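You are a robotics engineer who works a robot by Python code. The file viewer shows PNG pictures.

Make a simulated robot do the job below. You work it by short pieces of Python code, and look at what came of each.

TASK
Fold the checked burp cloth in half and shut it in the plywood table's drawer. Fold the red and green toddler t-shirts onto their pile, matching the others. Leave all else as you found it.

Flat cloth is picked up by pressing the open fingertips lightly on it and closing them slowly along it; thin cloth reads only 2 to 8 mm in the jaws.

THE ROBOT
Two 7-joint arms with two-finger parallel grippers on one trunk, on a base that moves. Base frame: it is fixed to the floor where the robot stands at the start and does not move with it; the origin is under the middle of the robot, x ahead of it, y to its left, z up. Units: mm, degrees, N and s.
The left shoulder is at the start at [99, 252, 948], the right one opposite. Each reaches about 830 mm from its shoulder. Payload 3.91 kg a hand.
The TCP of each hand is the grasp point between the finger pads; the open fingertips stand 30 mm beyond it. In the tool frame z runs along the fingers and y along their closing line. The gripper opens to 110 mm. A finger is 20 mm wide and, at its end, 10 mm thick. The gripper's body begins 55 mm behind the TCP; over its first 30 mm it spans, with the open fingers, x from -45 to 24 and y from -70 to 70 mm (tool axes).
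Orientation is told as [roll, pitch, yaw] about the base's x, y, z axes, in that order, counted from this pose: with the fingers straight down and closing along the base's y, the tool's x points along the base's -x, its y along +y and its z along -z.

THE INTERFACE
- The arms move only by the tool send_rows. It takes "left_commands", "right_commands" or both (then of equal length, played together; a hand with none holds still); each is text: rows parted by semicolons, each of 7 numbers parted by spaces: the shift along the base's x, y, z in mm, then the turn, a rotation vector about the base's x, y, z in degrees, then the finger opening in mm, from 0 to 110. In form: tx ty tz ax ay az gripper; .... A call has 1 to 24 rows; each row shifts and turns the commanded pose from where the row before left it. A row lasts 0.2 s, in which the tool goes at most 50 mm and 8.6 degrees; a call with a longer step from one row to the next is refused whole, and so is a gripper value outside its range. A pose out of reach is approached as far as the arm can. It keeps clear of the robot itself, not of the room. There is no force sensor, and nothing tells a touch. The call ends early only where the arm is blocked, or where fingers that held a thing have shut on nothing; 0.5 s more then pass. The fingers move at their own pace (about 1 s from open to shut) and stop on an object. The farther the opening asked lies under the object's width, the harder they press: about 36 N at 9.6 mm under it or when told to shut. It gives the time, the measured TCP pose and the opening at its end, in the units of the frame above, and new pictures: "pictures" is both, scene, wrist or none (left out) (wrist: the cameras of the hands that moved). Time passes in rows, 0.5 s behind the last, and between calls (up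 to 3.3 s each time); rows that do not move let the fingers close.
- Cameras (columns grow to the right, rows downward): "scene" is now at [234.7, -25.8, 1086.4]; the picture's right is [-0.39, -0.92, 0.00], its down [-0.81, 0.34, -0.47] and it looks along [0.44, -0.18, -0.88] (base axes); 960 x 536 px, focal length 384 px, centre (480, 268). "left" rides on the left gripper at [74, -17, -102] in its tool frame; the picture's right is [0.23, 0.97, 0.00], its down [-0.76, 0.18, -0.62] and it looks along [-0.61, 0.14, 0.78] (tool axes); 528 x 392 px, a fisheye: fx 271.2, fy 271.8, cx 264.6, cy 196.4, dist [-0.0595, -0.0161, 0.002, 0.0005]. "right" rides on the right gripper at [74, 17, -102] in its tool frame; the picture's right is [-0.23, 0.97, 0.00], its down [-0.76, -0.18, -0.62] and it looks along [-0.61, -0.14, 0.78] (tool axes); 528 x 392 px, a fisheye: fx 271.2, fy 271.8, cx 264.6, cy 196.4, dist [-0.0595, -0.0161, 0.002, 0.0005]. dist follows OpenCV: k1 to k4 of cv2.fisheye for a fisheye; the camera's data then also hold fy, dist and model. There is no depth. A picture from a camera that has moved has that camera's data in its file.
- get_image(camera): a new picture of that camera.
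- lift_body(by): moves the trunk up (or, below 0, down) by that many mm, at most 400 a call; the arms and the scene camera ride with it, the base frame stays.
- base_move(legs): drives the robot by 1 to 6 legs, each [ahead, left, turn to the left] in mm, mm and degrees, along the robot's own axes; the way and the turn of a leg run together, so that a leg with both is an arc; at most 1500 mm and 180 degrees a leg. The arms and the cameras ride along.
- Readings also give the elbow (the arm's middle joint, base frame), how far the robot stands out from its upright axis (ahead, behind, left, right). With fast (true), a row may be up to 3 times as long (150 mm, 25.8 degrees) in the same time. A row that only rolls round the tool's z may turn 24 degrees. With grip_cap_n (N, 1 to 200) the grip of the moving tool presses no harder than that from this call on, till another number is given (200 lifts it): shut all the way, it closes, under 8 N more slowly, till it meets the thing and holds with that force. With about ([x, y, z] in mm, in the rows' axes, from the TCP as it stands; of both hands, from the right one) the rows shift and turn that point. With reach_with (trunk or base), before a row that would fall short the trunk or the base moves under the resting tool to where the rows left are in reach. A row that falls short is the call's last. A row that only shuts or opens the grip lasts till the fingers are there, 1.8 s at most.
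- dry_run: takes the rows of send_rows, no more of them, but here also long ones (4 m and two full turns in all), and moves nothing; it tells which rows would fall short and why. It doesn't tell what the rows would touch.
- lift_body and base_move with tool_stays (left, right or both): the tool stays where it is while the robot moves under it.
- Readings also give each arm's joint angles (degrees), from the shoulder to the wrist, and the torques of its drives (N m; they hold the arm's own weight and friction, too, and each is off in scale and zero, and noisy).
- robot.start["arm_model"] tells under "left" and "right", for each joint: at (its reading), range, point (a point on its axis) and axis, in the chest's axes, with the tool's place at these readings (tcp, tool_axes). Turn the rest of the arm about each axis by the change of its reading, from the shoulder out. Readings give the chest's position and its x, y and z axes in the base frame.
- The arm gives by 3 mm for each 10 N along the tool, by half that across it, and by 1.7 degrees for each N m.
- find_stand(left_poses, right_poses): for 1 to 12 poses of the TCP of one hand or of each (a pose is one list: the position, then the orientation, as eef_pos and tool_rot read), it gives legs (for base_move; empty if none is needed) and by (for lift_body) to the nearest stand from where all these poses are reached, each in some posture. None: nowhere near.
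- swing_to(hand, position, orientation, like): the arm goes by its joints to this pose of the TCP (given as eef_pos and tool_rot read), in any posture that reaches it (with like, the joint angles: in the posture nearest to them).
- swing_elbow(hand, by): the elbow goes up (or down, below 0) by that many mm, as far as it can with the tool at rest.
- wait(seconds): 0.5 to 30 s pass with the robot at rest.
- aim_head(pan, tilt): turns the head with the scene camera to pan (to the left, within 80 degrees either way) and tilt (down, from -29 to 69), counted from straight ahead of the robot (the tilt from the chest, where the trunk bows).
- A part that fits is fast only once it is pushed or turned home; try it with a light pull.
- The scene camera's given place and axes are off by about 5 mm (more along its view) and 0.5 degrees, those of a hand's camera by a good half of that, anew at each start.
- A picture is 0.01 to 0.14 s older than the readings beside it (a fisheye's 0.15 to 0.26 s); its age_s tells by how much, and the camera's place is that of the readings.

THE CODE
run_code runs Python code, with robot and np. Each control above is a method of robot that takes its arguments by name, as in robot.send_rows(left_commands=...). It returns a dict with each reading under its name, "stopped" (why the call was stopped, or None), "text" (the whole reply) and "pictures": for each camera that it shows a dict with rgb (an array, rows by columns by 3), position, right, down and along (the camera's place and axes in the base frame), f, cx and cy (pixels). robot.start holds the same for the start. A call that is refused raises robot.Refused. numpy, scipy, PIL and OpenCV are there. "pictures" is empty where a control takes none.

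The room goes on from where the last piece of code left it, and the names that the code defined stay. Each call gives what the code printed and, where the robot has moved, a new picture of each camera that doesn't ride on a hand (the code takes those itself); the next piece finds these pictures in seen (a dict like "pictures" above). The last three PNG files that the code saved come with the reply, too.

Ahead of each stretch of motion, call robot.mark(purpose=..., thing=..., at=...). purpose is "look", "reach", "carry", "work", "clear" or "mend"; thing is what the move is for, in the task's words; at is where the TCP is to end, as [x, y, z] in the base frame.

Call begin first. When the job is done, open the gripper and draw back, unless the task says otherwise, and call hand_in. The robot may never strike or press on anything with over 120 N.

Request:
begin()

```text
The code runs in /workdir/runs/start0.
time_s: 0.0
left_eef_pos: [517.2, 164.2, 893.0]
left_tool_rot: [0.2, -0.1, 0.3]
left_gripper_width: 110.0
left_joint angles: [146.2, 37.3, -89.6, 102.6, -74.0, 97.8, -113.3]
left_joint torques: [15.76, -0.26, 8.97, -2.8, 0.23, 0.09, -0.08]
left_elbow: [369.0, 429.9, 1033.9]
right_eef_pos: [482.2, -325.9, 917.7]
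right_tool_rot: [0.0, -0.4, 0.0]
right_gripper_width: 110.0
right_joint angles: [11.2, 129.8, 36.4, 109.2, 123.5, -80.8, 38.3]
right_joint torques: [11.85, 7.66, 7.11, -3.91, 0.01, -0.07, 0.01]
right_elbow: [224.9, -495.8, 1137.8]
trunk travel left (down, up): [-207.0, 307.0]
robot x, y, heading: [-1.0, -1.7, 0.1]
stands out: [560.0, 320.0, 490.0, 580.0]
chest position: [84.0, 0.0, 960.4]
chest axes: [[0.7819, 0.0, -0.6234], [0.0, 1.0, 0.0], [0.6234, 0.0, 0.7819]]
head pan, tilt: [-22.9, 61.8]
at 0 s; pictures: scene
```

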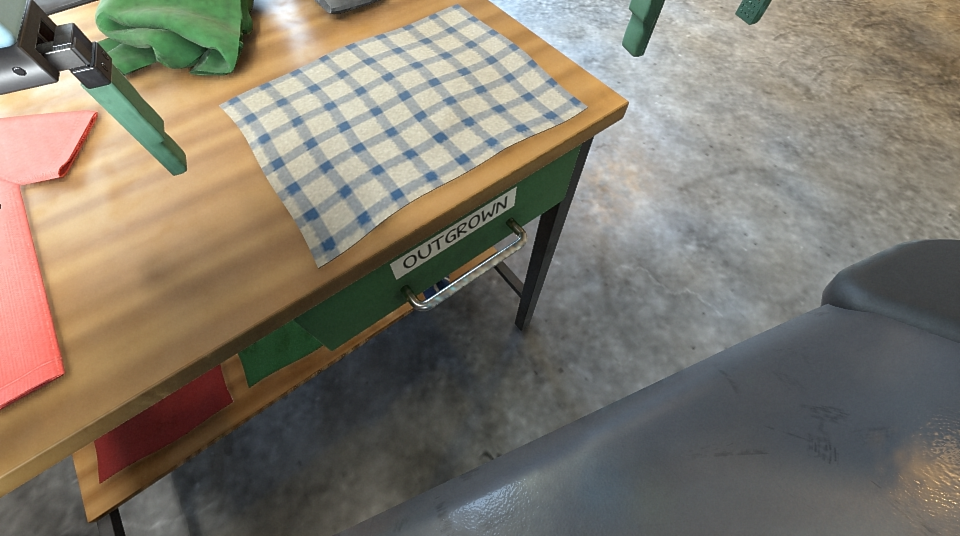

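```python
import numpy as np, json, os
from PIL import Image
print({k:(v if k not in('pictures',) else None) for k,v in robot.start.items()})
for c in ['scene','left','right']:
    r=robot.get_image(camera=c)
    p=r['pictures'][c]
    print(c,{k:v for k,v in p.items() if k!='rgb'})
    Image.fromarray(p['rgb']).save(f'{c}0.png')
print(os.getcwd())
```

```text
{'stopped': None, 'text': 'time_s: 0.0\nleft_eef_pos: [517.2, 164.2, 893.0]\nleft_tool_rot: [0.2, -0.1, 0.3]\nleft_gripper_width: 110.0\nleft_joint angles: [146.2, 37.3, -89.6, 102.6, -74.0, 97.8, -113.3]\nleft_joint torques: [15.76, -0.26, 8.97, -2.8, 0.23, 0.09, -0.08]\nleft_elbow: [369.0, 429.9, 1033.9]\nright_eef_pos: [482.2, -325.9, 917.7]\nright_tool_rot: [0.0, -0.4, 0.0]\nright_gripper_width: 110.0\nright_joint angles: [11.2, 129.8, 36.4, 109.2, 123.5, -80.8, 38.3]\nright_joint torques: [11.85, 7.66, 7.11, -3.91, 0.01, -0.07, 0.01]\nright_elbow: [224.9, -495.8, 1137.8]\ntrunk travel left (down, up): [-207.0, 307.0]\nrobot x, y, heading: [-1.0, -1.7, 0.1]\nstands out: [560.0, 320.0, 490.0, 580.0]\nchest position: [84.0, 0.0, 960.4]\nchest axes: [[0.7819, 0.0, -0.6234], [0.0, 1.0, 0.0], [0.6234, 0.0, 0.7819]]\nhead pan, tilt: [-22.9, 61.8]', 'time_s': 0.0, 'left_eef_pos': [517.2, 164.2, 893.0], 'left_tool_rot': [0.2, -0.1, 0.3], 'left_gripper_width': 110.0, 'left_joint angles': [146.2, 37.3, -89.6, 102.6, -74.0, 97.8, -113.3], 'left_joint torques': [15.76, -0.26, 8.97, -2.8, 0.23, 0.09, -0.08], 'left_elbow': [369.0, 429.9, 1033.9], 'right_eef_pos': [482.2, -325.9, 917.7], 'right_tool_rot': [0.0, -0.4, 0.0], 'right_gripper_width': 110.0, 'right_joint angles': [11.2, 129.8, 36.4, 109.2, 123.5, -80.8, 38.3], 'right_joint torques': [11.85, 7.66, 7.11, -3.91, 0.01, -0.07, 0.01], 'right_elbow': [224.9, -495.8, 1137.8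], 'trunk travel left (down, up)': [-207.0, 307.0], 'robot x, y, heading': [-1.0, -1.7, 0.1], 'stands out': [560.0, 320.0, 490.0, 580.0], 'chest position': [84.0, 0.0, 960.4], 'chest axes': [[0.7819, 0.0, -0.6234], [0.0, 1.0, 0.0], [0.6234, 0.0, 0.7819]], 'head pan, tilt': [-22.9, 61.8], 'pictures': None, 'arm_model': {'left': {'at': [146.18, 37.33, -89.58, 102.58, -74.0, 97.83, -113.3], 'range': [[-66.0, 170.0], [-23.0, 147.0], [-147.0, 147.0], [2.0, 144.0], [-164.0, 164.0], [-115.0, 115.0], [-172.0, 172.0]], 'point': [[20.0, 182.0, 0.0], [20.0, 252.0, 0.0], [64.2, 312.5, 66.0], [177.2, 429.9, 235.1], [214.7, 353.2, 292.3], [262.1, 163.5, 365.8], [296.4, 163.7, 322.9]], 'axis': [[0.0, -1.0, 0.0], [-0.8308, 0.0, 0.5566], [-0.4426, -0.6064, -0.6606], [0.8333, -0.0059, -0.5528], [-0.227, 0.9082, -0.3517], [0.7143, 0.4007, 0.5738], [-0.6249, -0.0038, 0.7807]], 'slides': [False, False, False, False, False, False, False], 'tcp': [380.8, 164.2, 217.5], 'tool_axes': [[-0.7806, -0.0057, -0.6249], [-0.0068, 1.0, -0.0006], [0.6249, 0.0038, -0.7807]]}, 'right': {'at': [11.2, 129.85, 36.43, 109.17, 123.55, -80.83, 38.3], 'range': [[-66.0, 170.0], [-23.0, 147.0], [-147.0, 147.0], [2.0, 144.0], [-164.0, 164.0], [-115.0, 115.0], [-172.0, 172.0]], 'point': [[20.0, -182.0, 0.0], [20.0, -252.0, 0.0], [7.6, -328.7, 62.8], [-0.4, -496.1, 227.3], [72.1, -454.0, 286.8], [218.8, -326.2, 362.8], [253.4, -326.2, 320.0]], 'axis': [[0.0, -1.0, 0.0], [-0.981, 0.0, -0.1942], [-0.1244, -0.7678, 0.6285], [-0.7026, 0.5155, 0.4906], [0.7027, 0.6116, 0.3636], [0.4821, -0.7851, 0.3888], [0.6286, 0.0008, -0.7777]], 'slides': [False, False, False, False, False, False, False], 'tcp': [338.3, -326.1, 215.0], 'tool_axes': [[-0.7777, 0.0006, -0.6286], [-0.0001, 1.0, 0.001], [0.6286, 0.0008, -0.7777]]}}}
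scene {'position': array([ 234.7,  -25.8, 1086.4]), 'right': array([-0.3883, -0.9215,  0.    ]), 'down': array([-0.812 ,  0.3421, -0.4729]), 'along': array([ 0.4358, -0.1836, -0.8811]), 'f': 383.5, 'cx': 480.0, 'cy': 268.0, 'age_s': 0.071}
left {'position': array([443.4, 145.8, 995.4]), 'right': array([-0.2333,  0.9724,  0.0023]), 'down': array([0.7587, 0.1806, 0.626 ]), 'along': array([ 0.6082,  0.1478, -0.7799]), 'f': 271.2, 'cx': 264.6, 'cy': 196.4, 'fy': 271.8, 'dist': array([-0.0595, -0.0161,  0.002 ,  0.0005]), 'model': 'fisheye', 'age_s': 0.24}
right {'position': array([ 407.7, -309.6, 1019.5]), 'right': array([0.2277, 0.9737, 0.0019]), 'down': array([ 0.7567, -0.1782,  0.629 ]), 'along': array([ 0.6128, -0.1418, -0.7774]), 'f': 271.2, 'cx': 264.6, 'cy': 196.4, 'fy': 271.8, 'dist': array([-0.0595, -0.0161,  0.002 ,  0.0005]), 'model': 'fisheye', 'age_s': 0.171}
/workdir/runs/start0
at 0 s; pictures: scene0.png, left0.png, right0.png
```

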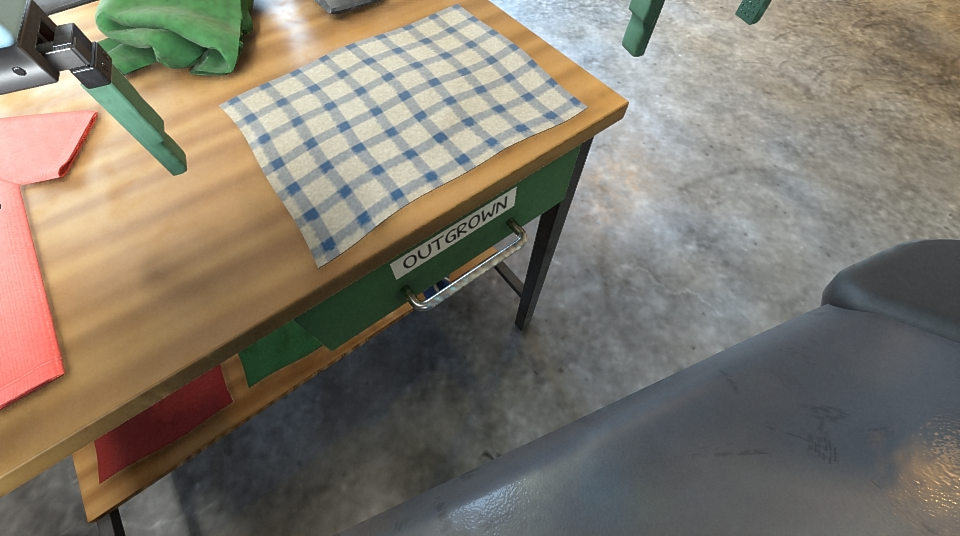

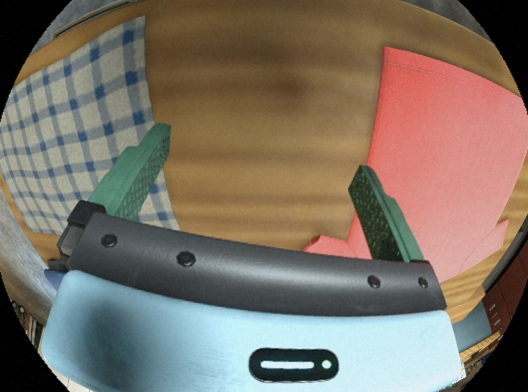

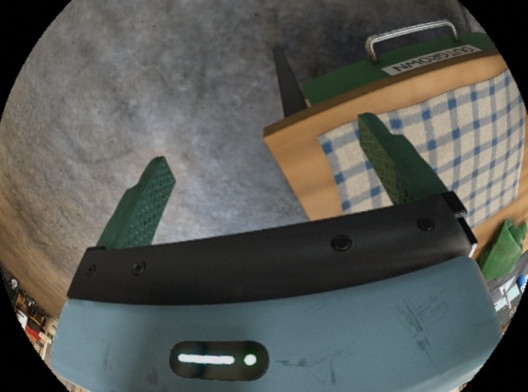

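```python
import pickle, cv2
PICS={}
def keep(name,p):
    PICS[name]=p
    Image.fromarray(p['rgb']).save(name+'.png')
def show(r):
    print(r['text'])
keep('s0',robot.get_image(camera='scene')['pictures']['scene'])
robot.mark(purpose='look',thing='table with the t-shirts and their pile',at=[517,164,893])
r=robot.aim_head(pan=25,tilt=42)
show(r)
keep('s1',r['pictures']['scene'])
print({k:v for k,v in PICS['s1'].items() if k!='rgb'})
```

```text
time_s: 1.6
left_eef_pos: [517.2, 164.1, 893.0]
left_tool_rot: [0.2, -0.1, 0.3]
left_gripper_width: 110.0
left_joint angles: [146.2, 37.3, -89.6, 102.6, -74.0, 97.8, -113.3]
left_joint torques: [15.76, -0.46, 8.92, -2.85, 0.19, 0.12, -0.09]
left_elbow: [369.0, 429.9, 1033.9]
right_eef_pos: [482.2, -326.0, 917.6]
right_tool_rot: [0.0, -0.4, 0.0]
right_gripper_width: 110.0
right_joint angles: [11.2, 129.8, 36.4, 109.2, 123.6, -80.8, 38.3]
right_joint torques: [11.88, 7.58, 7.01, -3.85, 0.0, -0.1, -0.01]
right_elbow: [224.9, -495.8, 1137.8]
trunk travel left (down, up): [-207.0, 307.0]
robot x, y, heading: [-1.0, -1.7, 0.1]
stands out: [560.0, 320.0, 490.0, 580.0]
chest position: [84.0, 0.0, 960.4]
chest axes: [[0.7819, 0.0, -0.6234], [0.0, 1.0, 0.0], [0.6234, 0.0, 0.7819]]
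head pan, tilt: [25.1, 42.0]
{'position': array([ 251.7,   36.5, 1113. ]), 'right': array([ 0.4238, -0.9058,  0.    ]), 'down': array([-0.6061, -0.2836, -0.7431]), 'along': array([ 0.6731,  0.3149, -0.6692]), 'f': 383.5, 'cx': 480.0, 'cy': 268.0, 'age_s': 0.099}
at 2 s; pictures: scene, s0.png, s1.png
```

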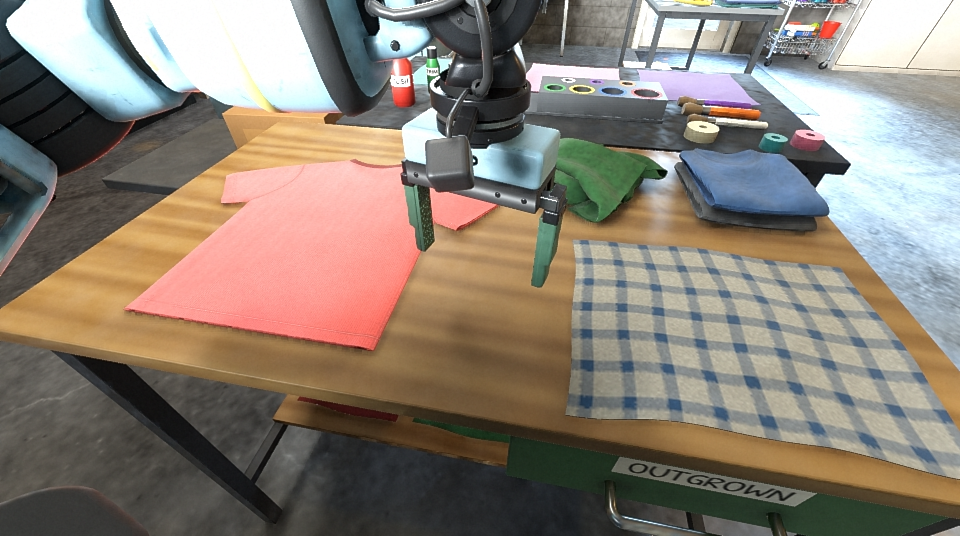

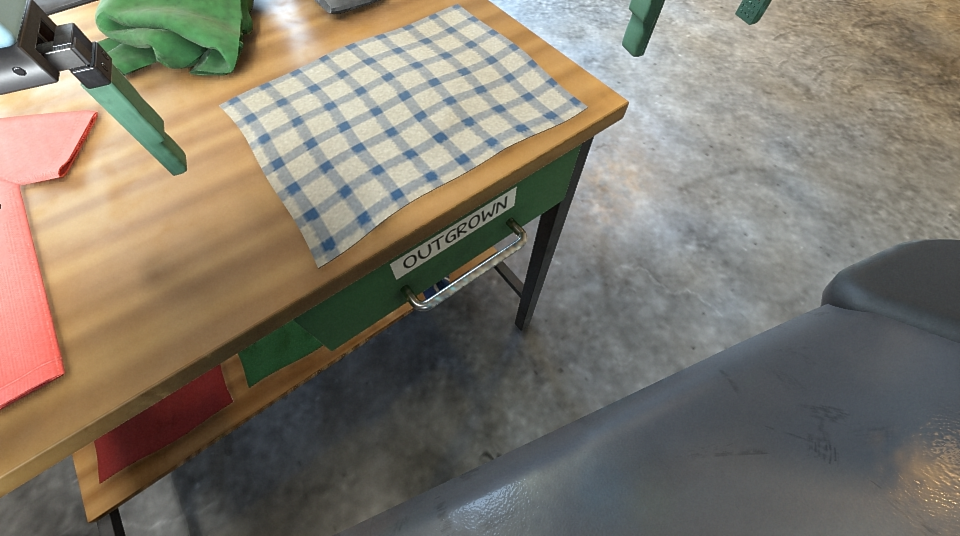

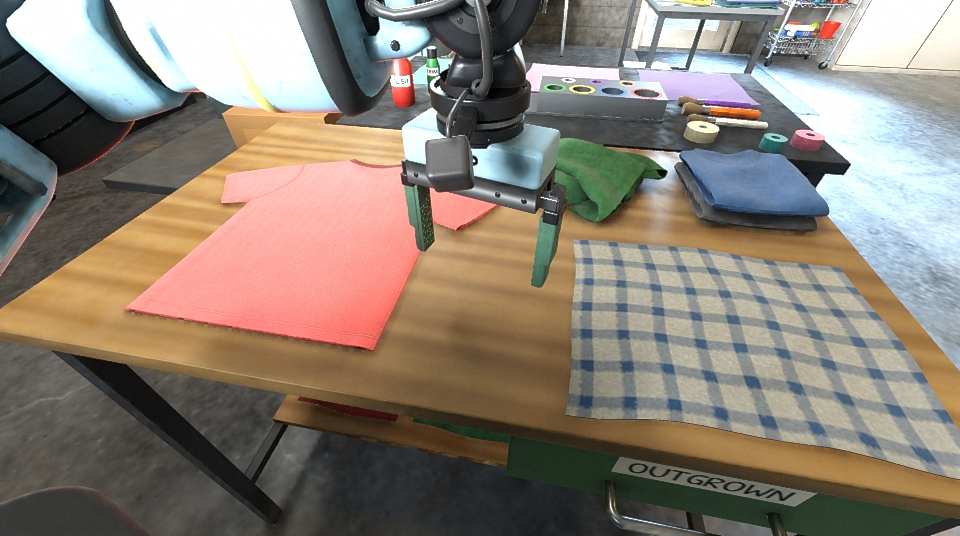

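```python
for c in ['left','right']:
    PICS[c+'0']=robot.get_image(camera=c)['pictures'][c]
def ray(p,u,v):
    if p.get('model')=='fisheye':
        K=np.array([[p['f'],0,p['cx']],[0,p['fy'],p['cy']],[0,0,1]])
        xd=(u-p['cx'])/p['f']; yd=(v-p['cy'])/p['fy']; td=np.hypot(xd,yd)
        k=p['dist']; t=td
        for _ in range(30):
            f=t*(1+k[0]*t**2+k[1]*t**4+k[2]*t**6+k[3]*t**8)-td
            df=1+3*k[0]*t**2+5*k[1]*t**4+7*k[2]*t**6+9*k[3]*t**8
            t-=f/df
        s=np.sin(t)/max(td,1e-9)
        d=xd*s*np.array(p['right'])+yd*s*np.array(p['down'])+np.cos(t)*np.array(p['along'])
    else:
        d=(u-p['cx'])/p['f']*np.array(p['right'])+(v-p['cy'])/p['f']*np.array(p['down'])+np.array(p['along'])
    return np.array(p['position'],float),d/np.linalg.norm(d)
def onz(p,u,v,z):
    o,d=ray(p,u,v); return o+d*(z-o[2])/d[2]
def proj(p,P):
    P=np.asarray(P,float); q=P-np.array(p['position'])
    x=q@np.array(p['right']); y=q@np.array(p['down']); z=q@np.array(p['along'])
    if p.get('model')=='fisheye':
        r=np.hypot(x,y); t=np.arctan2(r,z); k=p['dist']
        td=t*(1+k[0]*t**2+k[1]*t**4+k[2]*t**6+k[3]*t**8)
        s=td/np.maximum(r,1e-9)
        return np.stack([p['cx']+p['f']*x*s,p['cy']+p['fy']*y*s],-1)
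    return np.stack([p['cx']+p['f']*x/z,p['cy']+p['f']*y/z],-1)
def tri(obs):
    A=np.zeros((3,3));b=np.zeros(3);R=[]
    for p,u,v in obs:
        o,d=ray(PICS[p] if isinstance(p,str) else p,u,v);M=np.eye(3)-np.outer(d,d);A+=M;b+=M@o;R.append((o,M))
    X=np.linalg.solve(A,b)
    return X.round(1),[round(float(np.linalg.norm(M@(X-o))),1) for o,M in R]
def crop(name,box,s=4,out=None):
    p=PICS[name] if isinstance(name,str) else name
    im=Image.fromarray(p['rgb']).crop(box); im=im.resize((im.width*s,im.height*s),Image.BICUBIC); im.save(out or 'crop.png')
print(tri([('s0',318,267),('s1',566,414),('left0',146,15)]))
print(tri([('s0',219,105),('s1',573,240)]))
print(tri([('s0',63,374),('s1',375,349),('left0',384,45)]))
print(tri([('s0',587,107),('right0',318,138)]))
print(tri([('s0',628,102),('right0',264,130)]))
print(tri([('s0',457,5),('s1',841,267)]))
crop('s1',(640,120,860,250),5,'c1.png')
crop('s1',(520,120,700,240),5,'c2.png')
```

```text
(array([449.2,  43.1, 769.3]), [4.9, 6.1, 1.7])
(array([645.7,  91.9, 818.3]), [0.6, 0.6])
(array([429.8, 248.7, 774.1]), [5.7, 5.0, 2.2])
(array([ 532.9, -285.3,  783.3]), [1.2, 1.2])
(array([ 516.9, -333.6,  783.8]), [2.6, 2.6])
(array([ 731.4, -203.4,  814.5]), [0.3, 0.3])
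at 2 s; pictures: c1.png, c2.png
```

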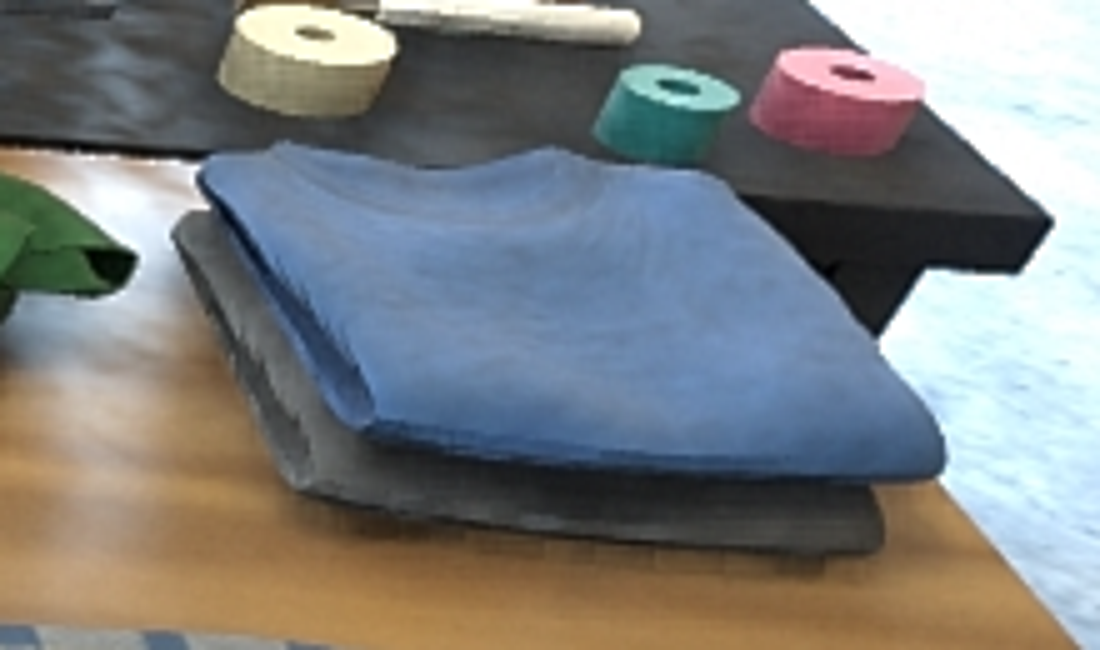

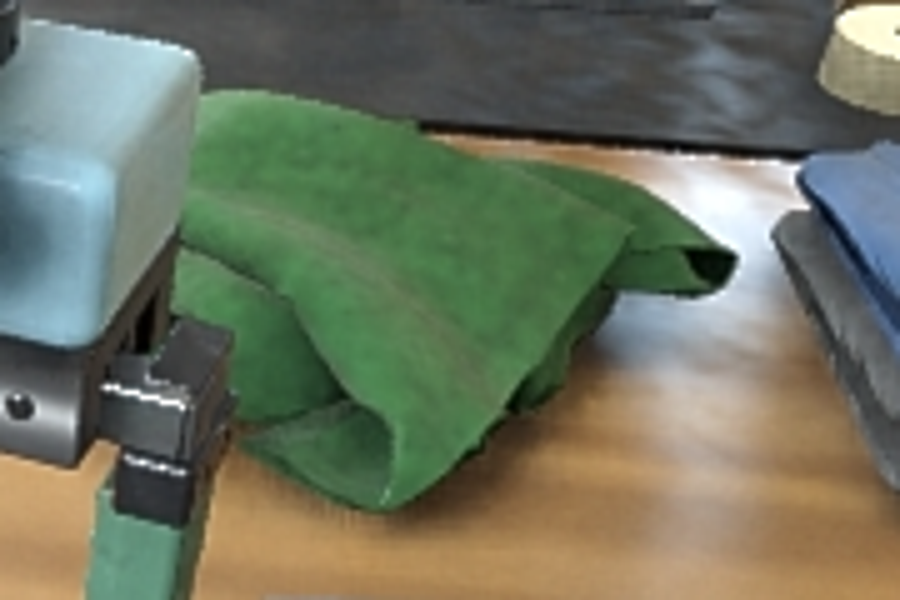

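```python
def ortho(p,z,xr=(300,1100),yr=(-450,850),s=1.0,grid=100):
    if isinstance(p,str):p=PICS[p]
    xs=np.arange(xr[1],xr[0],-1/s); ys=np.arange(yr[1],yr[0],-1/s)
    X,Y=np.meshgrid(xs,ys,indexing='ij'); P=np.stack([X,Y,np.full_like(X,z)],-1)
    uv=proj(p,P).astype(np.float32)
    bad=((P-p['position'])@np.array(p['along']))<1
    uv[bad]=-10
    im=cv2.remap(p['rgb'],uv[...,0],uv[...,1],cv2.INTER_CUBIC)
    im=np.ascontiguousarray(im)
    if grid:
        ov=im.copy()
        for x in range(int(np.ceil(xr[0]/grid)*grid),int(xr[1])+1,grid):
            r=int(round((xr[1]-x)*s)); cv2.line(ov,(0,r),(im.shape[1],r),(255,255,255),1)
        for y in range(int(np.ceil(yr[0]/grid)*grid),int(yr[1])+1,grid):
            c=int(round((yr[1]-y)*s)); cv2.line(ov,(c,0),(c,im.shape[0]),(255,255,255),1)
        im=cv2.addWeighted(ov,0.35,im,0.65,0)
        for x in range(int(np.ceil(xr[0]/grid)*grid),int(xr[1])+1,grid):
            r=int(round((xr[1]-x)*s)); cv2.putText(im,str(x),(2,r-2),0,0.45,(255,255,0),1)
        for y in range(int(np.ceil(yr[0]/grid)*grid),int(yr[1])+1,grid):
            c=int(round((yr[1]-y)*s)); cv2.putText(im,str(y),(c+2,12),0,0.45,(255,255,0),1)
    return im
def sv(im,n): Image.fromarray(im).save(n)
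sv(ortho('s1',778,(250,1200),(-450,950)),'o1.png')
sv(ortho('s0',778,(250,1200),(-450,950)),'o0.png')
a=ortho('left0',778,(250,1200),(-450,950),0.5);b=ortho('right0',778,(250,1200),(-450,950),0.5)
sv(np.hstack([a,b]),'o2.png')
```

```text
at 2 s; pictures: o1.png, o0.png, o2.png
```

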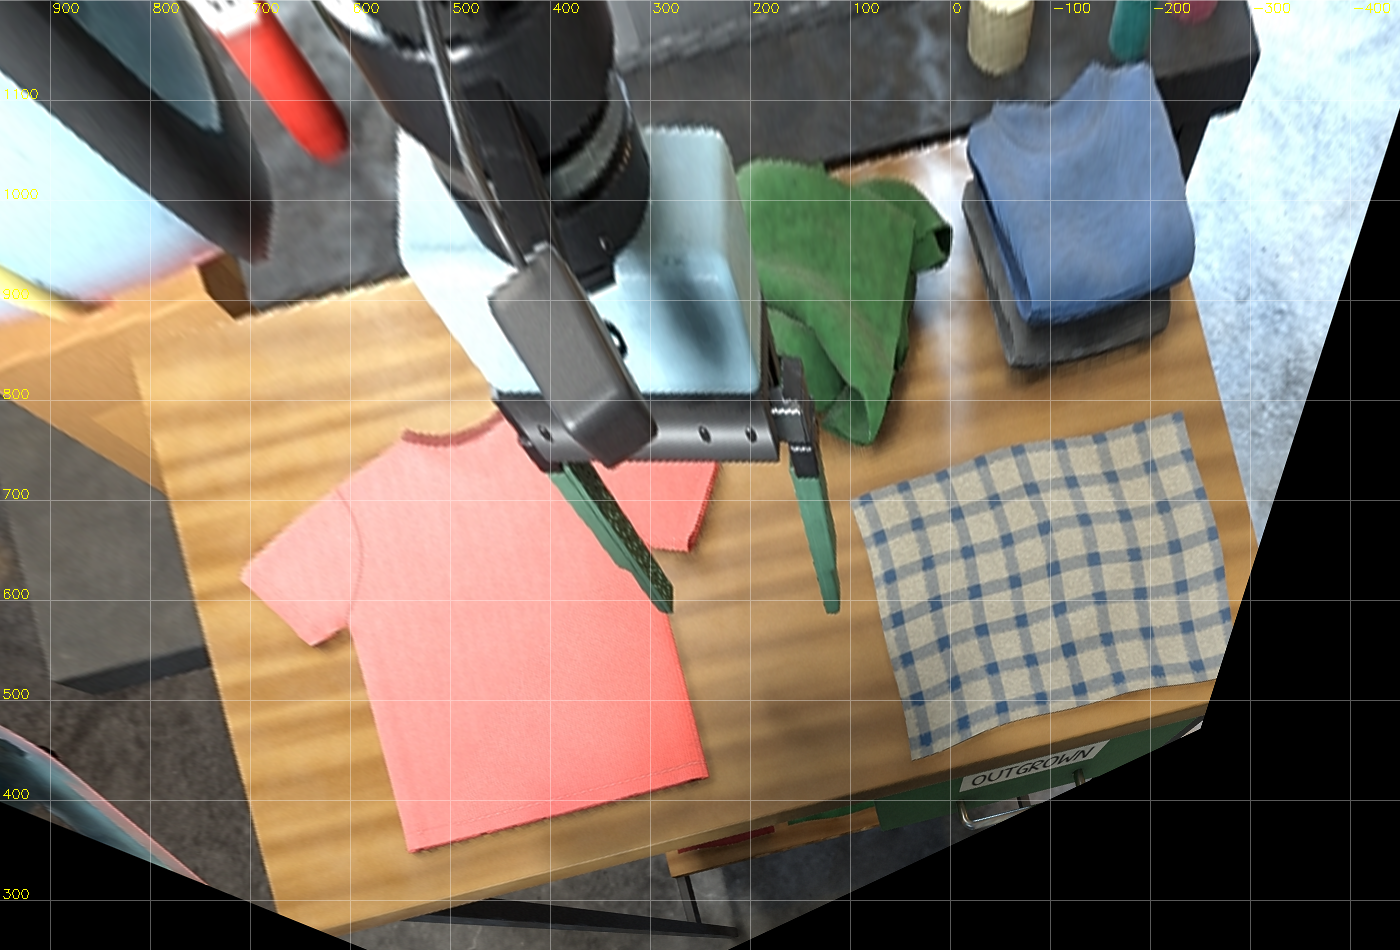

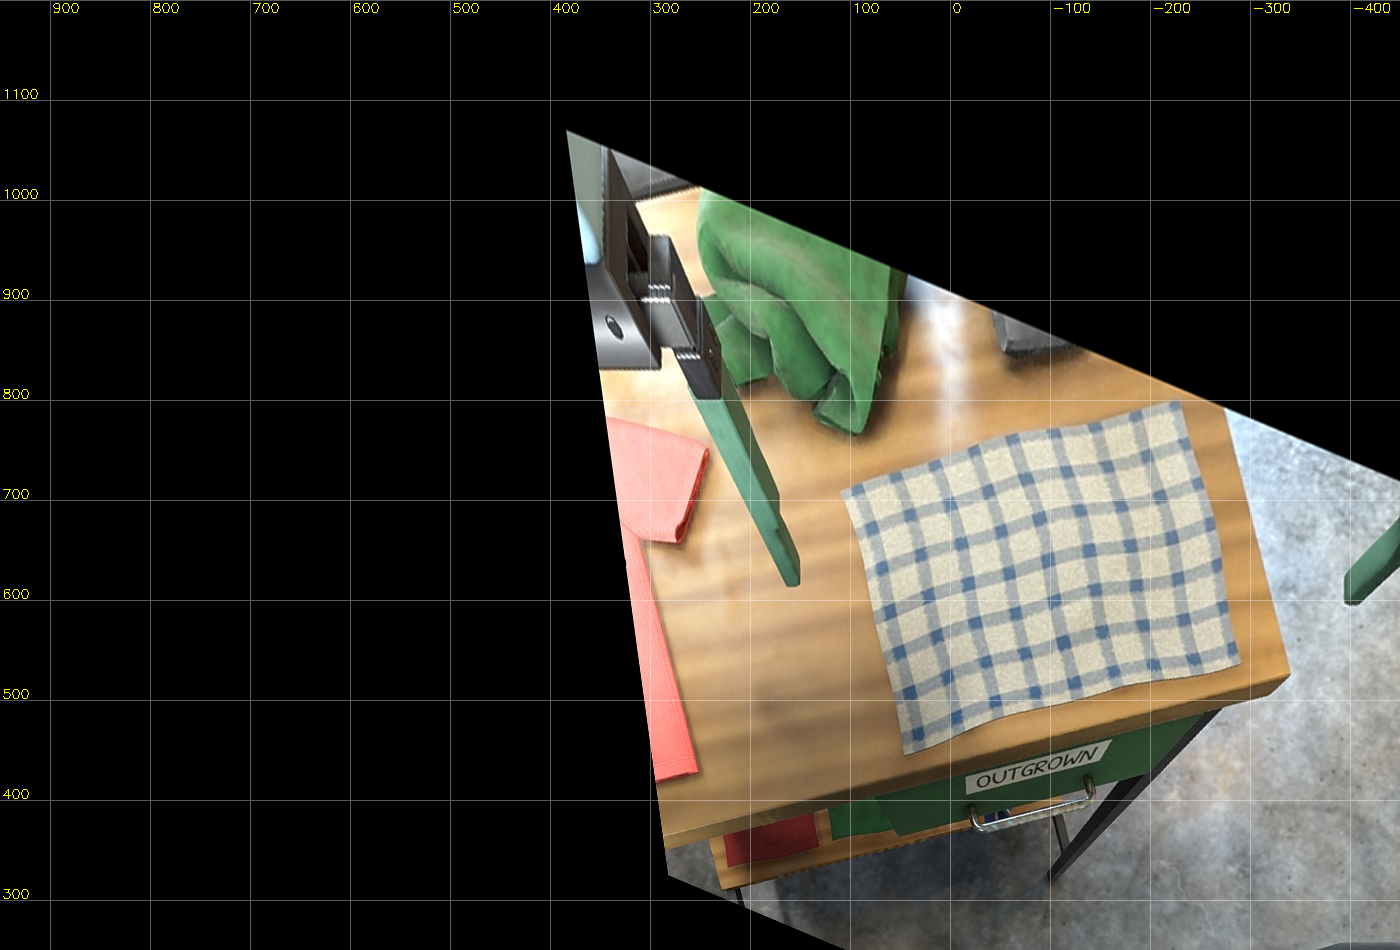

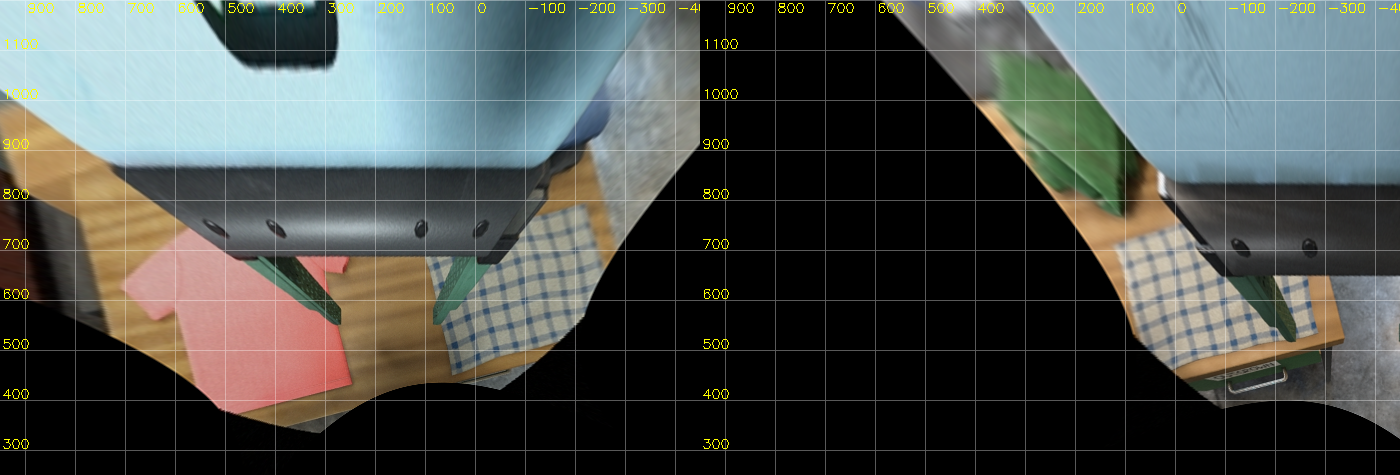

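```python
crop('s0',(280,120,640,370),4,'c1.png')
crop('s1',(480,400,960,536),3,'c2.png')
crop('right0',(250,0,520,150),5,'c3.png')
```

```text
at 2 s; pictures: c1.png, c2.png, c3.png
```

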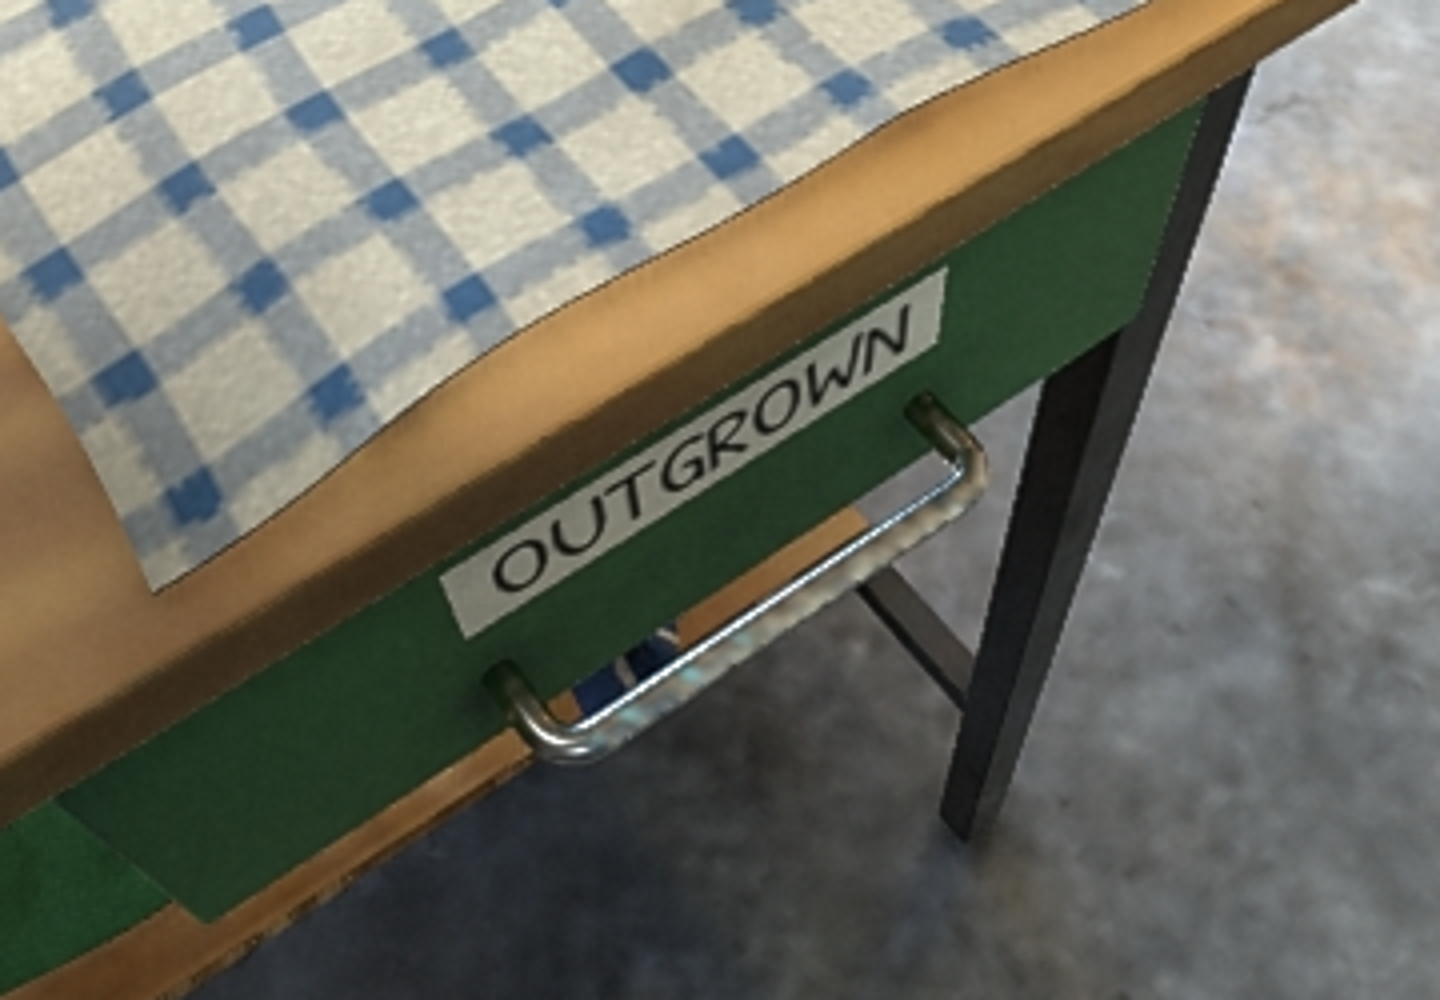

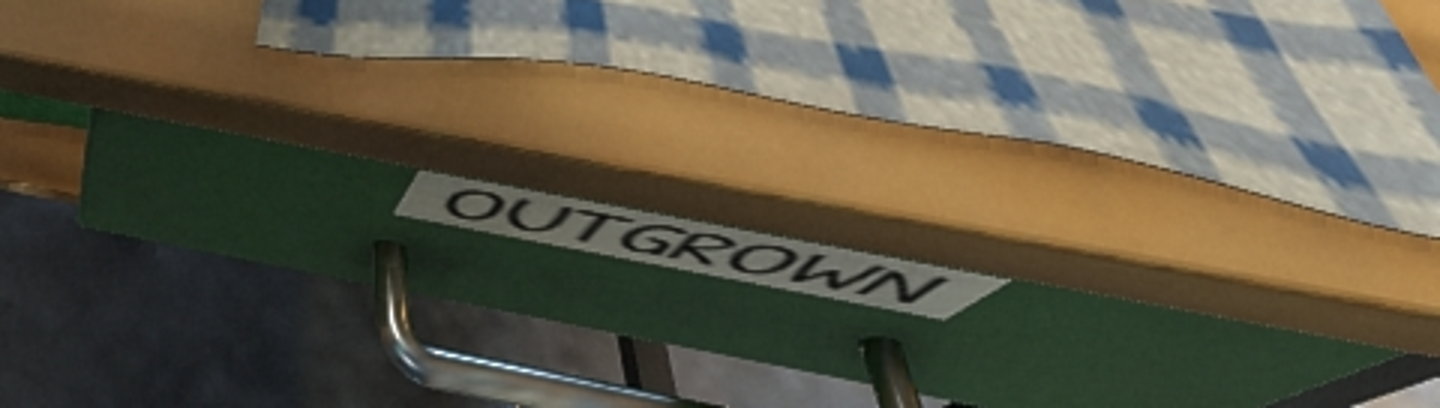

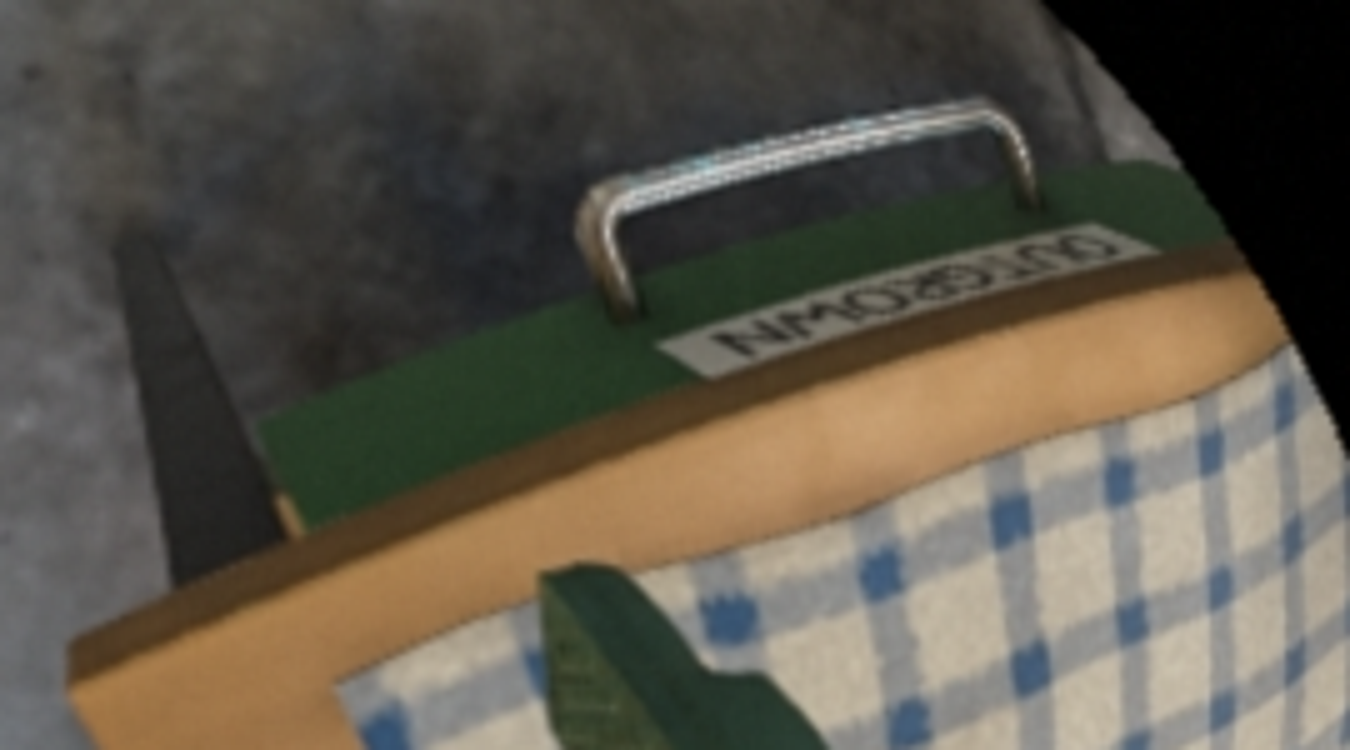

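```python
from scipy.spatial.transform import Rotation as Rot
from scipy.optimize import least_squares
TH=np.radians(14.7); U=np.array([np.cos(TH),np.sin(TH),0]); V=np.array([-np.sin(TH),np.cos(TH),0]); O=np.array([520,-336,0.])
def T(P): P=np.asarray(P,float); return np.stack([(P-O)@U,(P-O)@V,P[...,2]],-1)
def B(u,v,z): return O+u*U+v*V+np.array([0,0,z])
a=lambda x,y:('s0',280+x/4-.5,120+y/4-.5); b=lambda x,y:('s1',480+x/3-.5,400+y/3-.5); c=lambda x,y:('right0',250+x/5-.5,y/5-.5)
for n,o in dict(postL=[a(500,675),b(388,250),c(1030,203)],postR=[a(920,407),b(880,348),c(628,312)],labL=[a(466,638),b(394,214),c(1095,222)],labR=[a(939,343),b(946,320),c(655,343)],
  botL=[a(205,925),b(80,225)],botR=[a(1135,320),c(255,422)],barL=[a(570,748),b(412,368),c(990,110)],barR=[a(972,478),c(600,200)],cornerTop=[a(1392,-70),c(68,686)],cloth=[a(155,595),b(257,45),c(1290,345)]).items():
    X,e=tri(o); print(n,X,T(X).round(),e)
print('leg',T(onz(PICS['s0'],521,331,0)), T(onz(PICS['s1'],275,523,0)))
print('shelf',[T(tri([('s0',88,521),('s1',273,417)])[0])])
AM=robot.start['arm_model']
def fk(h,q,full=False):
    m=AM[h]; R=np.eye(3); t=np.zeros(3); pts=[]
    for i in range(7):
        ax=np.array(m['axis'][i]); ax=ax/np.linalg.norm(ax); p=np.array(m['point'][i])
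        pts.append(R@p+t)
        Ri=Rot.from_rotvec(ax*np.radians(q[i]-m['at'][i])).as_matrix()
        t=R@(p-Ri@p)+t; R=R@Ri
    P=R@np.array(m['tcp'])+t; Rt=R@np.array(m['tool_axes']).T
    return (P,Rt,np.array(pts)) if full else (P,Rt)
R0=np.array([[-1,0,0],[0,1,0],[0,0,-1.]])
def rpy2R(r): return Rot.from_euler('xyz',r,degrees=True).as_matrix()@R0
def R2rpy(R): return Rot.from_matrix(R@R0.T).as_euler('xyz',degrees=True)
st=robot.start
C=np.array(st['chest axes']).T; cp=np.array(st['chest position'])
for h in ['left','right']:
    P,Rt,pts=fk(h,st[h+'_joint angles'],True); print(C@P+cp,R2rpy(C@Rt)); print((pts@C.T+cp).round())
```

```text
postL [447.5 -21.  673.7] [ 10. 323. 674.] [2.6, 3.9, 2.1]
postR [ 487.2 -176.3  672.8] [  9. 163. 673.] [2.0, 3.8, 2.2]
labL [446.3 -16.4 704. ] [ 10. 328. 704.] [2.7, 4.0, 2.1]
labR [ 488.9 -181.2  702.7] [  9. 158. 703.] [1.9, 3.6, 2.3]
botL [403.8  76.8 681.5] [ -8. 429. 682.] [0.5, 0.5]
botR [ 520.3 -281.1  628.8] [ 14.  53. 629.] [0.4, 0.4]
barL [416.2 -33.9 673.7] [-24. 319. 674.] [4.2, 5.9, 2.7]
barR [ 456.8 -178.8  671.9] [-21. 168. 672.] [0.6, 0.6]
cornerTop [ 523.9 -337.5  779.1] [  3.  -2. 779.] [0.5, 0.5]
cloth [463.6  45.6 747.1] [ 42. 383. 747.] [7.4, 8.9, 4.4]
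leg [23.73812314 49.81870629  0.        ] [ 23.52962537 982.818411     0.        ]
shelf [array([163.68025456, 963.60581893, 282.5       ])]
[517.25987643 163.92462638 893.06431682] [ 0.21933292 -0.13248623  0.28320596]
[[ 100.  182.  948.]
 [ 100.  252.  948.]
 [ 175.  312.  972.]
 [ 369.  430. 1034.]
 [ 434.  353. 1055.]
 [ 517.  163. 1083.]
 [ 517.  163. 1028.]]
[ 482.53042096 -326.33299905  917.32234755] [ 0.05528003 -0.39859759 -0.04061861]
[[ 100. -182.  948.]
 [ 100. -252.  948.]
 [ 129. -329. 1005.]
 [ 225. -496. 1138.]
 [ 319. -454. 1139.]
 [ 481. -326. 1107.]
 [ 482. -326. 1052.]]
at 2 s; pictures: none, as the robot has not moved
```

```python
O=np.array([523,-337,0.])
RT=Rot.from_rotvec([0,0,TH]).as_matrix()
def ori(yaw=0,pitch=0,roll=0):
    # table-frame orientation: yaw about z first (of the hand), then lean: pitch>0 -> fingers point away (+u); roll>0 -> fingers point to the left (+v)
    return RT@Rot.from_rotvec([np.radians(roll),0,0]).as_matrix()@Rot.from_rotvec([0,-np.radians(pitch),0]).as_matrix()@Rot.from_rotvec([0,0,np.radians(yaw)]).as_matrix()@R0
def pose(u,v,z,**k): return list(B(u,v,z).round(1))+list(R2rpy(ori(**k)).round(1))
def fs(L=None,R=None):
    kw={}
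    if L: kw['left_poses']=[[float(x) for x in p] for p in L]
    if R: kw['right_poses']=[[float(x) for x in p] for p in R]
    try:
        r=robot.find_stand(**kw); print(r['text'])
        return r
    except Exception as e: print('ERR',e)
print(ori(pitch=30)[:,2],ori(roll=30)[:,2])
fs(L=[pose(35,217,808)],R=[pose(275,213,808)])
fs(L=[pose(550,185,870)],R=[pose(550,35,870)])
fs(L=[pose(550,600,808)],R=[pose(550,400,808)])
fs(L=[pose(650,600,808)],R=[pose(650,400,808)])
fs(R=[pose(-23,243,673,yaw=90,pitch=45),pose(-280,243,673,yaw=90,pitch=45)])
fs(R=[pose(-23,243,673,yaw=-90,pitch=45),pose(-280,243,673,yaw=-90,pitch=45)])
```

```text
[ 0.48363388  0.12687897 -0.8660254 ] [-0.12687897  0.48363388 -0.8660254 ]
legs: [[150.0, 0.0, 0.0]]
by: 0.0
legs: [[900.0, -450.0, 0.0], [0.0, 0.0, 30.0]]
by: 200.0
legs: [[375.0, 75.0, 0.0], [0.0, 0.0, 15.0]]
by: 100.0
legs: None
by: None
legs: []
by: 200.0
legs: []
by: 200.0
at 2 s; pictures: scene
```

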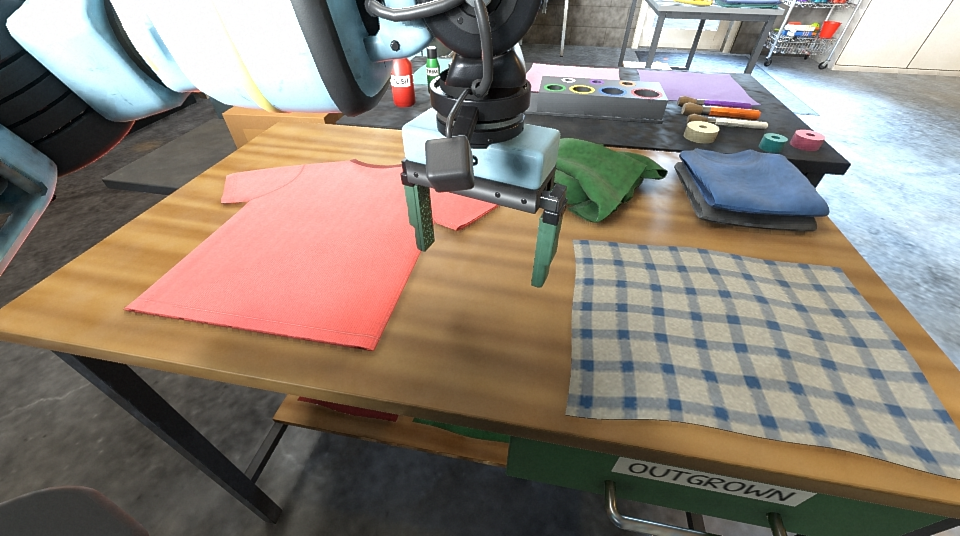

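```python
def stand_of(r):
    if r is None or r['legs'] is None: return None
    x,y,h=cur()['robot x, y, heading']
    for a,l,t in r['legs']:
        hh=np.radians(h); x+=a*np.cos(hh)-l*np.sin(hh); y+=a*np.sin(hh)+l*np.cos(hh); h+=t
    return T([x,y,0])[:2].round(),round(h,1),r['by']
LAST={'r':robot.start}
def cur(): return LAST['r']
def fs(L=None,R=None):
    kw={}
    if L: kw['left_poses']=[[float(x) for x in p] for p in L]
    if R: kw['right_poses']=[[float(x) for x in p] for p in R]
    r=robot.find_stand(**kw); print(r['legs'],r['by'],stand_of(r))
    return r
H=[pose(-23,243,673,yaw=90,pitch=45),pose(-280,243,673,yaw=90,pitch=45)]
fs(L=[pose(275,213,808,pitch=20),pose(-80,360,680,yaw=90),pose(-220,360,850,yaw=90)],R=[pose(35,217,808),pose(-80,120,680,yaw=90),pose(-220,120,850,yaw=90)]+H)
fs(L=[pose(275,213,808),pose(-80,360,680,yaw=90),pose(-220,360,850,yaw=90)],R=[pose(35,217,808),pose(-80,120,680,yaw=90),pose(-220,120,850,yaw=90)]+H)
fs(R=[pose(275,213,808,pitch=20),pose(-80,120,680,yaw=-90),pose(-220,120,850,yaw=-90)]+H,L=[pose(35,217,808),pose(-80,360,680,yaw=-90),pose(-220,360,850,yaw=-90)])
for u in [400,450,500,550,600]:
    fs(L=[pose(u,650,808)],R=[pose(u,450,808)])
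```

```text
[[225.0, 150.0, 0.0], [0.0, 0.0, -60.0]] 200.0 (array([-166.,  546.]), -59.9, 200.0)
[[225.0, 150.0, 0.0], [0.0, 0.0, -60.0]] 200.0 (array([-166.,  546.]), -59.9, 200.0)
None None None
[[225.0, 150.0, 0.0], [0.0, 0.0, 15.0]] 0.0 (array([-166.,  546.]), 15.1, 0.0)
[[300.0, 150.0, 0.0], [0.0, 0.0, 15.0]] 100.0 (array([-94., 527.]), 15.1, 100.0)
[[375.0, 300.0, 0.0]] 200.0 (array([ 17., 653.]), 0.1, 200.0)
[[375.0, 300.0, 0.0]] 200.0 (array([ 17., 653.]), 0.1, 200.0)
[[375.0, 300.0, 0.0]] 200.0 (array([ 17., 653.]), 0.1, 200.0)
at 2 s; pictures: scene
```

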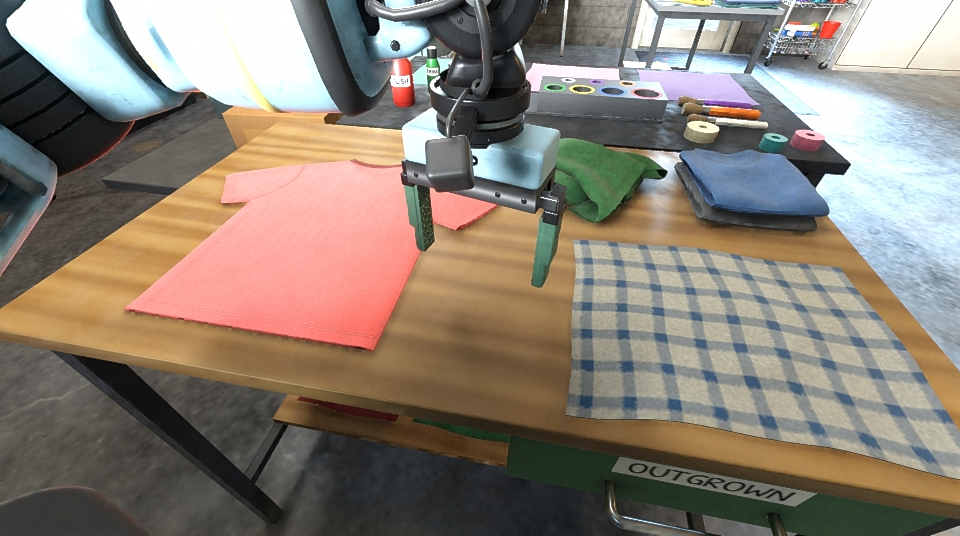

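```python
def do(fn,**kw):
    r=getattr(robot,fn)(**kw)
    if 'left_eef_pos' in r or 'right_eef_pos' in r:
        LAST['r']={**LAST['r'],**r}
    return r
def brief(r=None):
    r=r or cur()
    print('t',r['time_s'],'stopped',r['stopped'])
    for h in ['left','right']:
        R=rpy2R(r[h+'_tool_rot']); 
        print(h,'T',T(r[h+'_eef_pos']).round(1),'z',(RT.T@R[:,2]).round(2),'y',(RT.T@R[:,1]).round(2),'g',r[h+'_gripper_width'],'q',r[h+'_joint angles'],'elb',T(r[h+'_elbow']).round(), 'tau',r[h+'_joint torques'])
    x,y,hd=r['robot x, y, heading']; print('base',T([x,y,0])[:2].round(),'head',round(hd-np.degrees(TH),1),'chest',T(r['chest position']).round(),'tilt',round(np.degrees(np.arcsin(-r['chest axes'][0][2])),1),'trunk',r['trunk travel left (down, up)'],'out',r['stands out'],'head',r['head pan, tilt'])
def pic(name,c='scene'):
    p=robot.get_image(camera=c)['pictures'][c]; PICS[name]=p; return p
robot.mark(purpose='reach',thing="the drawer's handle",at=[float(x) for x in B(-23,243,673)])
r=do('lift_body',by=200); brief()
pic('s2')
```

```text
t 4.6 stopped None
left T [ 121.5  486.2 1091.6] z [ 0.  0. -1.] y [0.25 0.97 0.  ] g 110.0 q [119.7, 32.1, -71.0, 93.3, -85.7, 110.6, -117.3] elb [  29.  760. 1171.] tau [17.89, 0.79, 9.22, -0.55, 0.26, 0.16, -0.03]
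right T [ -36.7   20.7 1116. ] z [ 0.01 -0.   -1.  ] y [0.25 0.97 0.  ] g 110.0 q [-4.5, 135.9, 34.7, 100.7, 127.0, -78.6, 32.8] elb [-336.  -50. 1347.] tau [13.8, 6.39, 6.95, -4.24, 0.06, -0.18, 0.03]
base [-422.  457.] head -14.6 chest [-378.  448. 1152.] tilt 26.2 trunk [-407.0, 107.0] out [570.0, 290.0, 480.0, 550.0] head [25.1, 42.0]
at 5 s; pictures: scene
```

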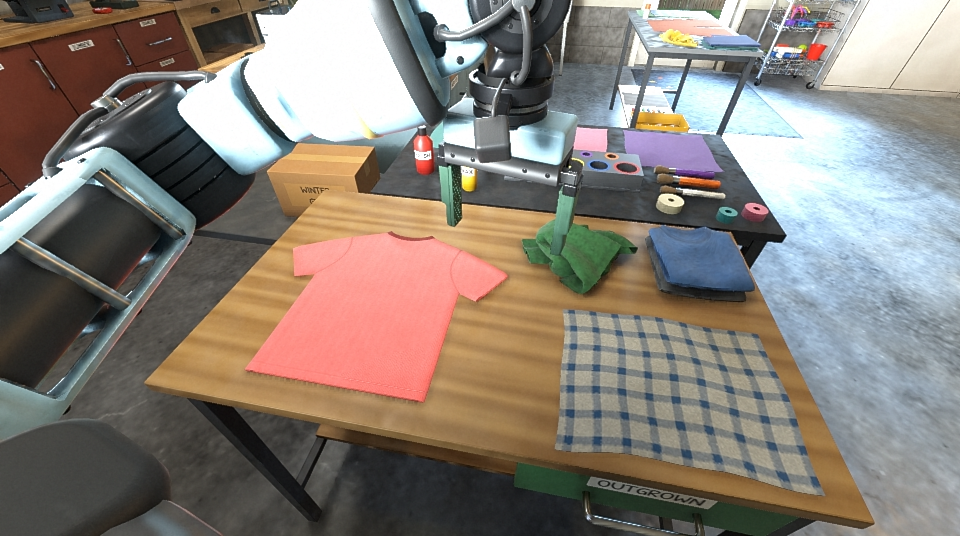

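```python
def ortT(p,z,ur=(-50,700),vr=(-50,1100),s=1.0,grid=100,lab=True):
    if isinstance(p,str):p=PICS[p]
    us=np.arange(ur[1],ur[0],-1/s); vs=np.arange(vr[1],vr[0],-1/s)
    X,Y=np.meshgrid(us,vs,indexing='ij'); P=O+X[...,None]*U+Y[...,None]*V+np.array([0,0,z])
    uv=proj(p,P).astype(np.float32)
    bad=((P-p['position'])@np.array(p['along']))<1
    uv[bad]=-10
    im=np.ascontiguousarray(cv2.remap(p['rgb'],uv[...,0],uv[...,1],cv2.INTER_CUBIC))
    if grid:
        ov=im.copy()
        gu=range(int(np.ceil(ur[0]/grid)*grid),int(ur[1])+1,grid); gv=range(int(np.ceil(vr[0]/grid)*grid),int(vr[1])+1,grid)
        for x in gu:
            r=int(round((ur[1]-x)*s)); cv2.line(ov,(0,r),(im.shape[1],r),(255,255,255),1)
        for y in gv:
            c=int(round((vr[1]-y)*s)); cv2.line(ov,(c,0),(c,im.shape[0]),(255,255,255),1)
        im=cv2.addWeighted(ov,0.3,im,0.7,0)
        for x in gu:
            r=int(round((ur[1]-x)*s)); cv2.putText(im,str(x),(2,r-2),0,0.45,(255,255,0),1)
        for y in gv:
            c=int(round((vr[1]-y)*s)); cv2.putText(im,str(y),(c+2,12),0,0.45,(255,255,0),1)
    return im
print({k:v for k,v in PICS['s2'].items() if k!='rgb'})
sv(ortT('s2',779,s=1.25),'o1.png')
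crop('s2',(500,200,780,320),5,'c1.png')
crop('s2',(280,210,520,320),5,'c2.png')
```

```text
{'position': array([ 189.4,   36.5, 1322. ]), 'right': array([ 4.238e-01, -9.057e-01, -1.000e-04]), 'down': array([-0.6061, -0.2836, -0.7431]), 'along': array([ 0.673 ,  0.315 , -0.6692]), 'f': 383.5, 'cx': 480.0, 'cy': 268.0, 'age_s': 0.078}
at 5 s; pictures: o1.png, c1.png, c2.png
```

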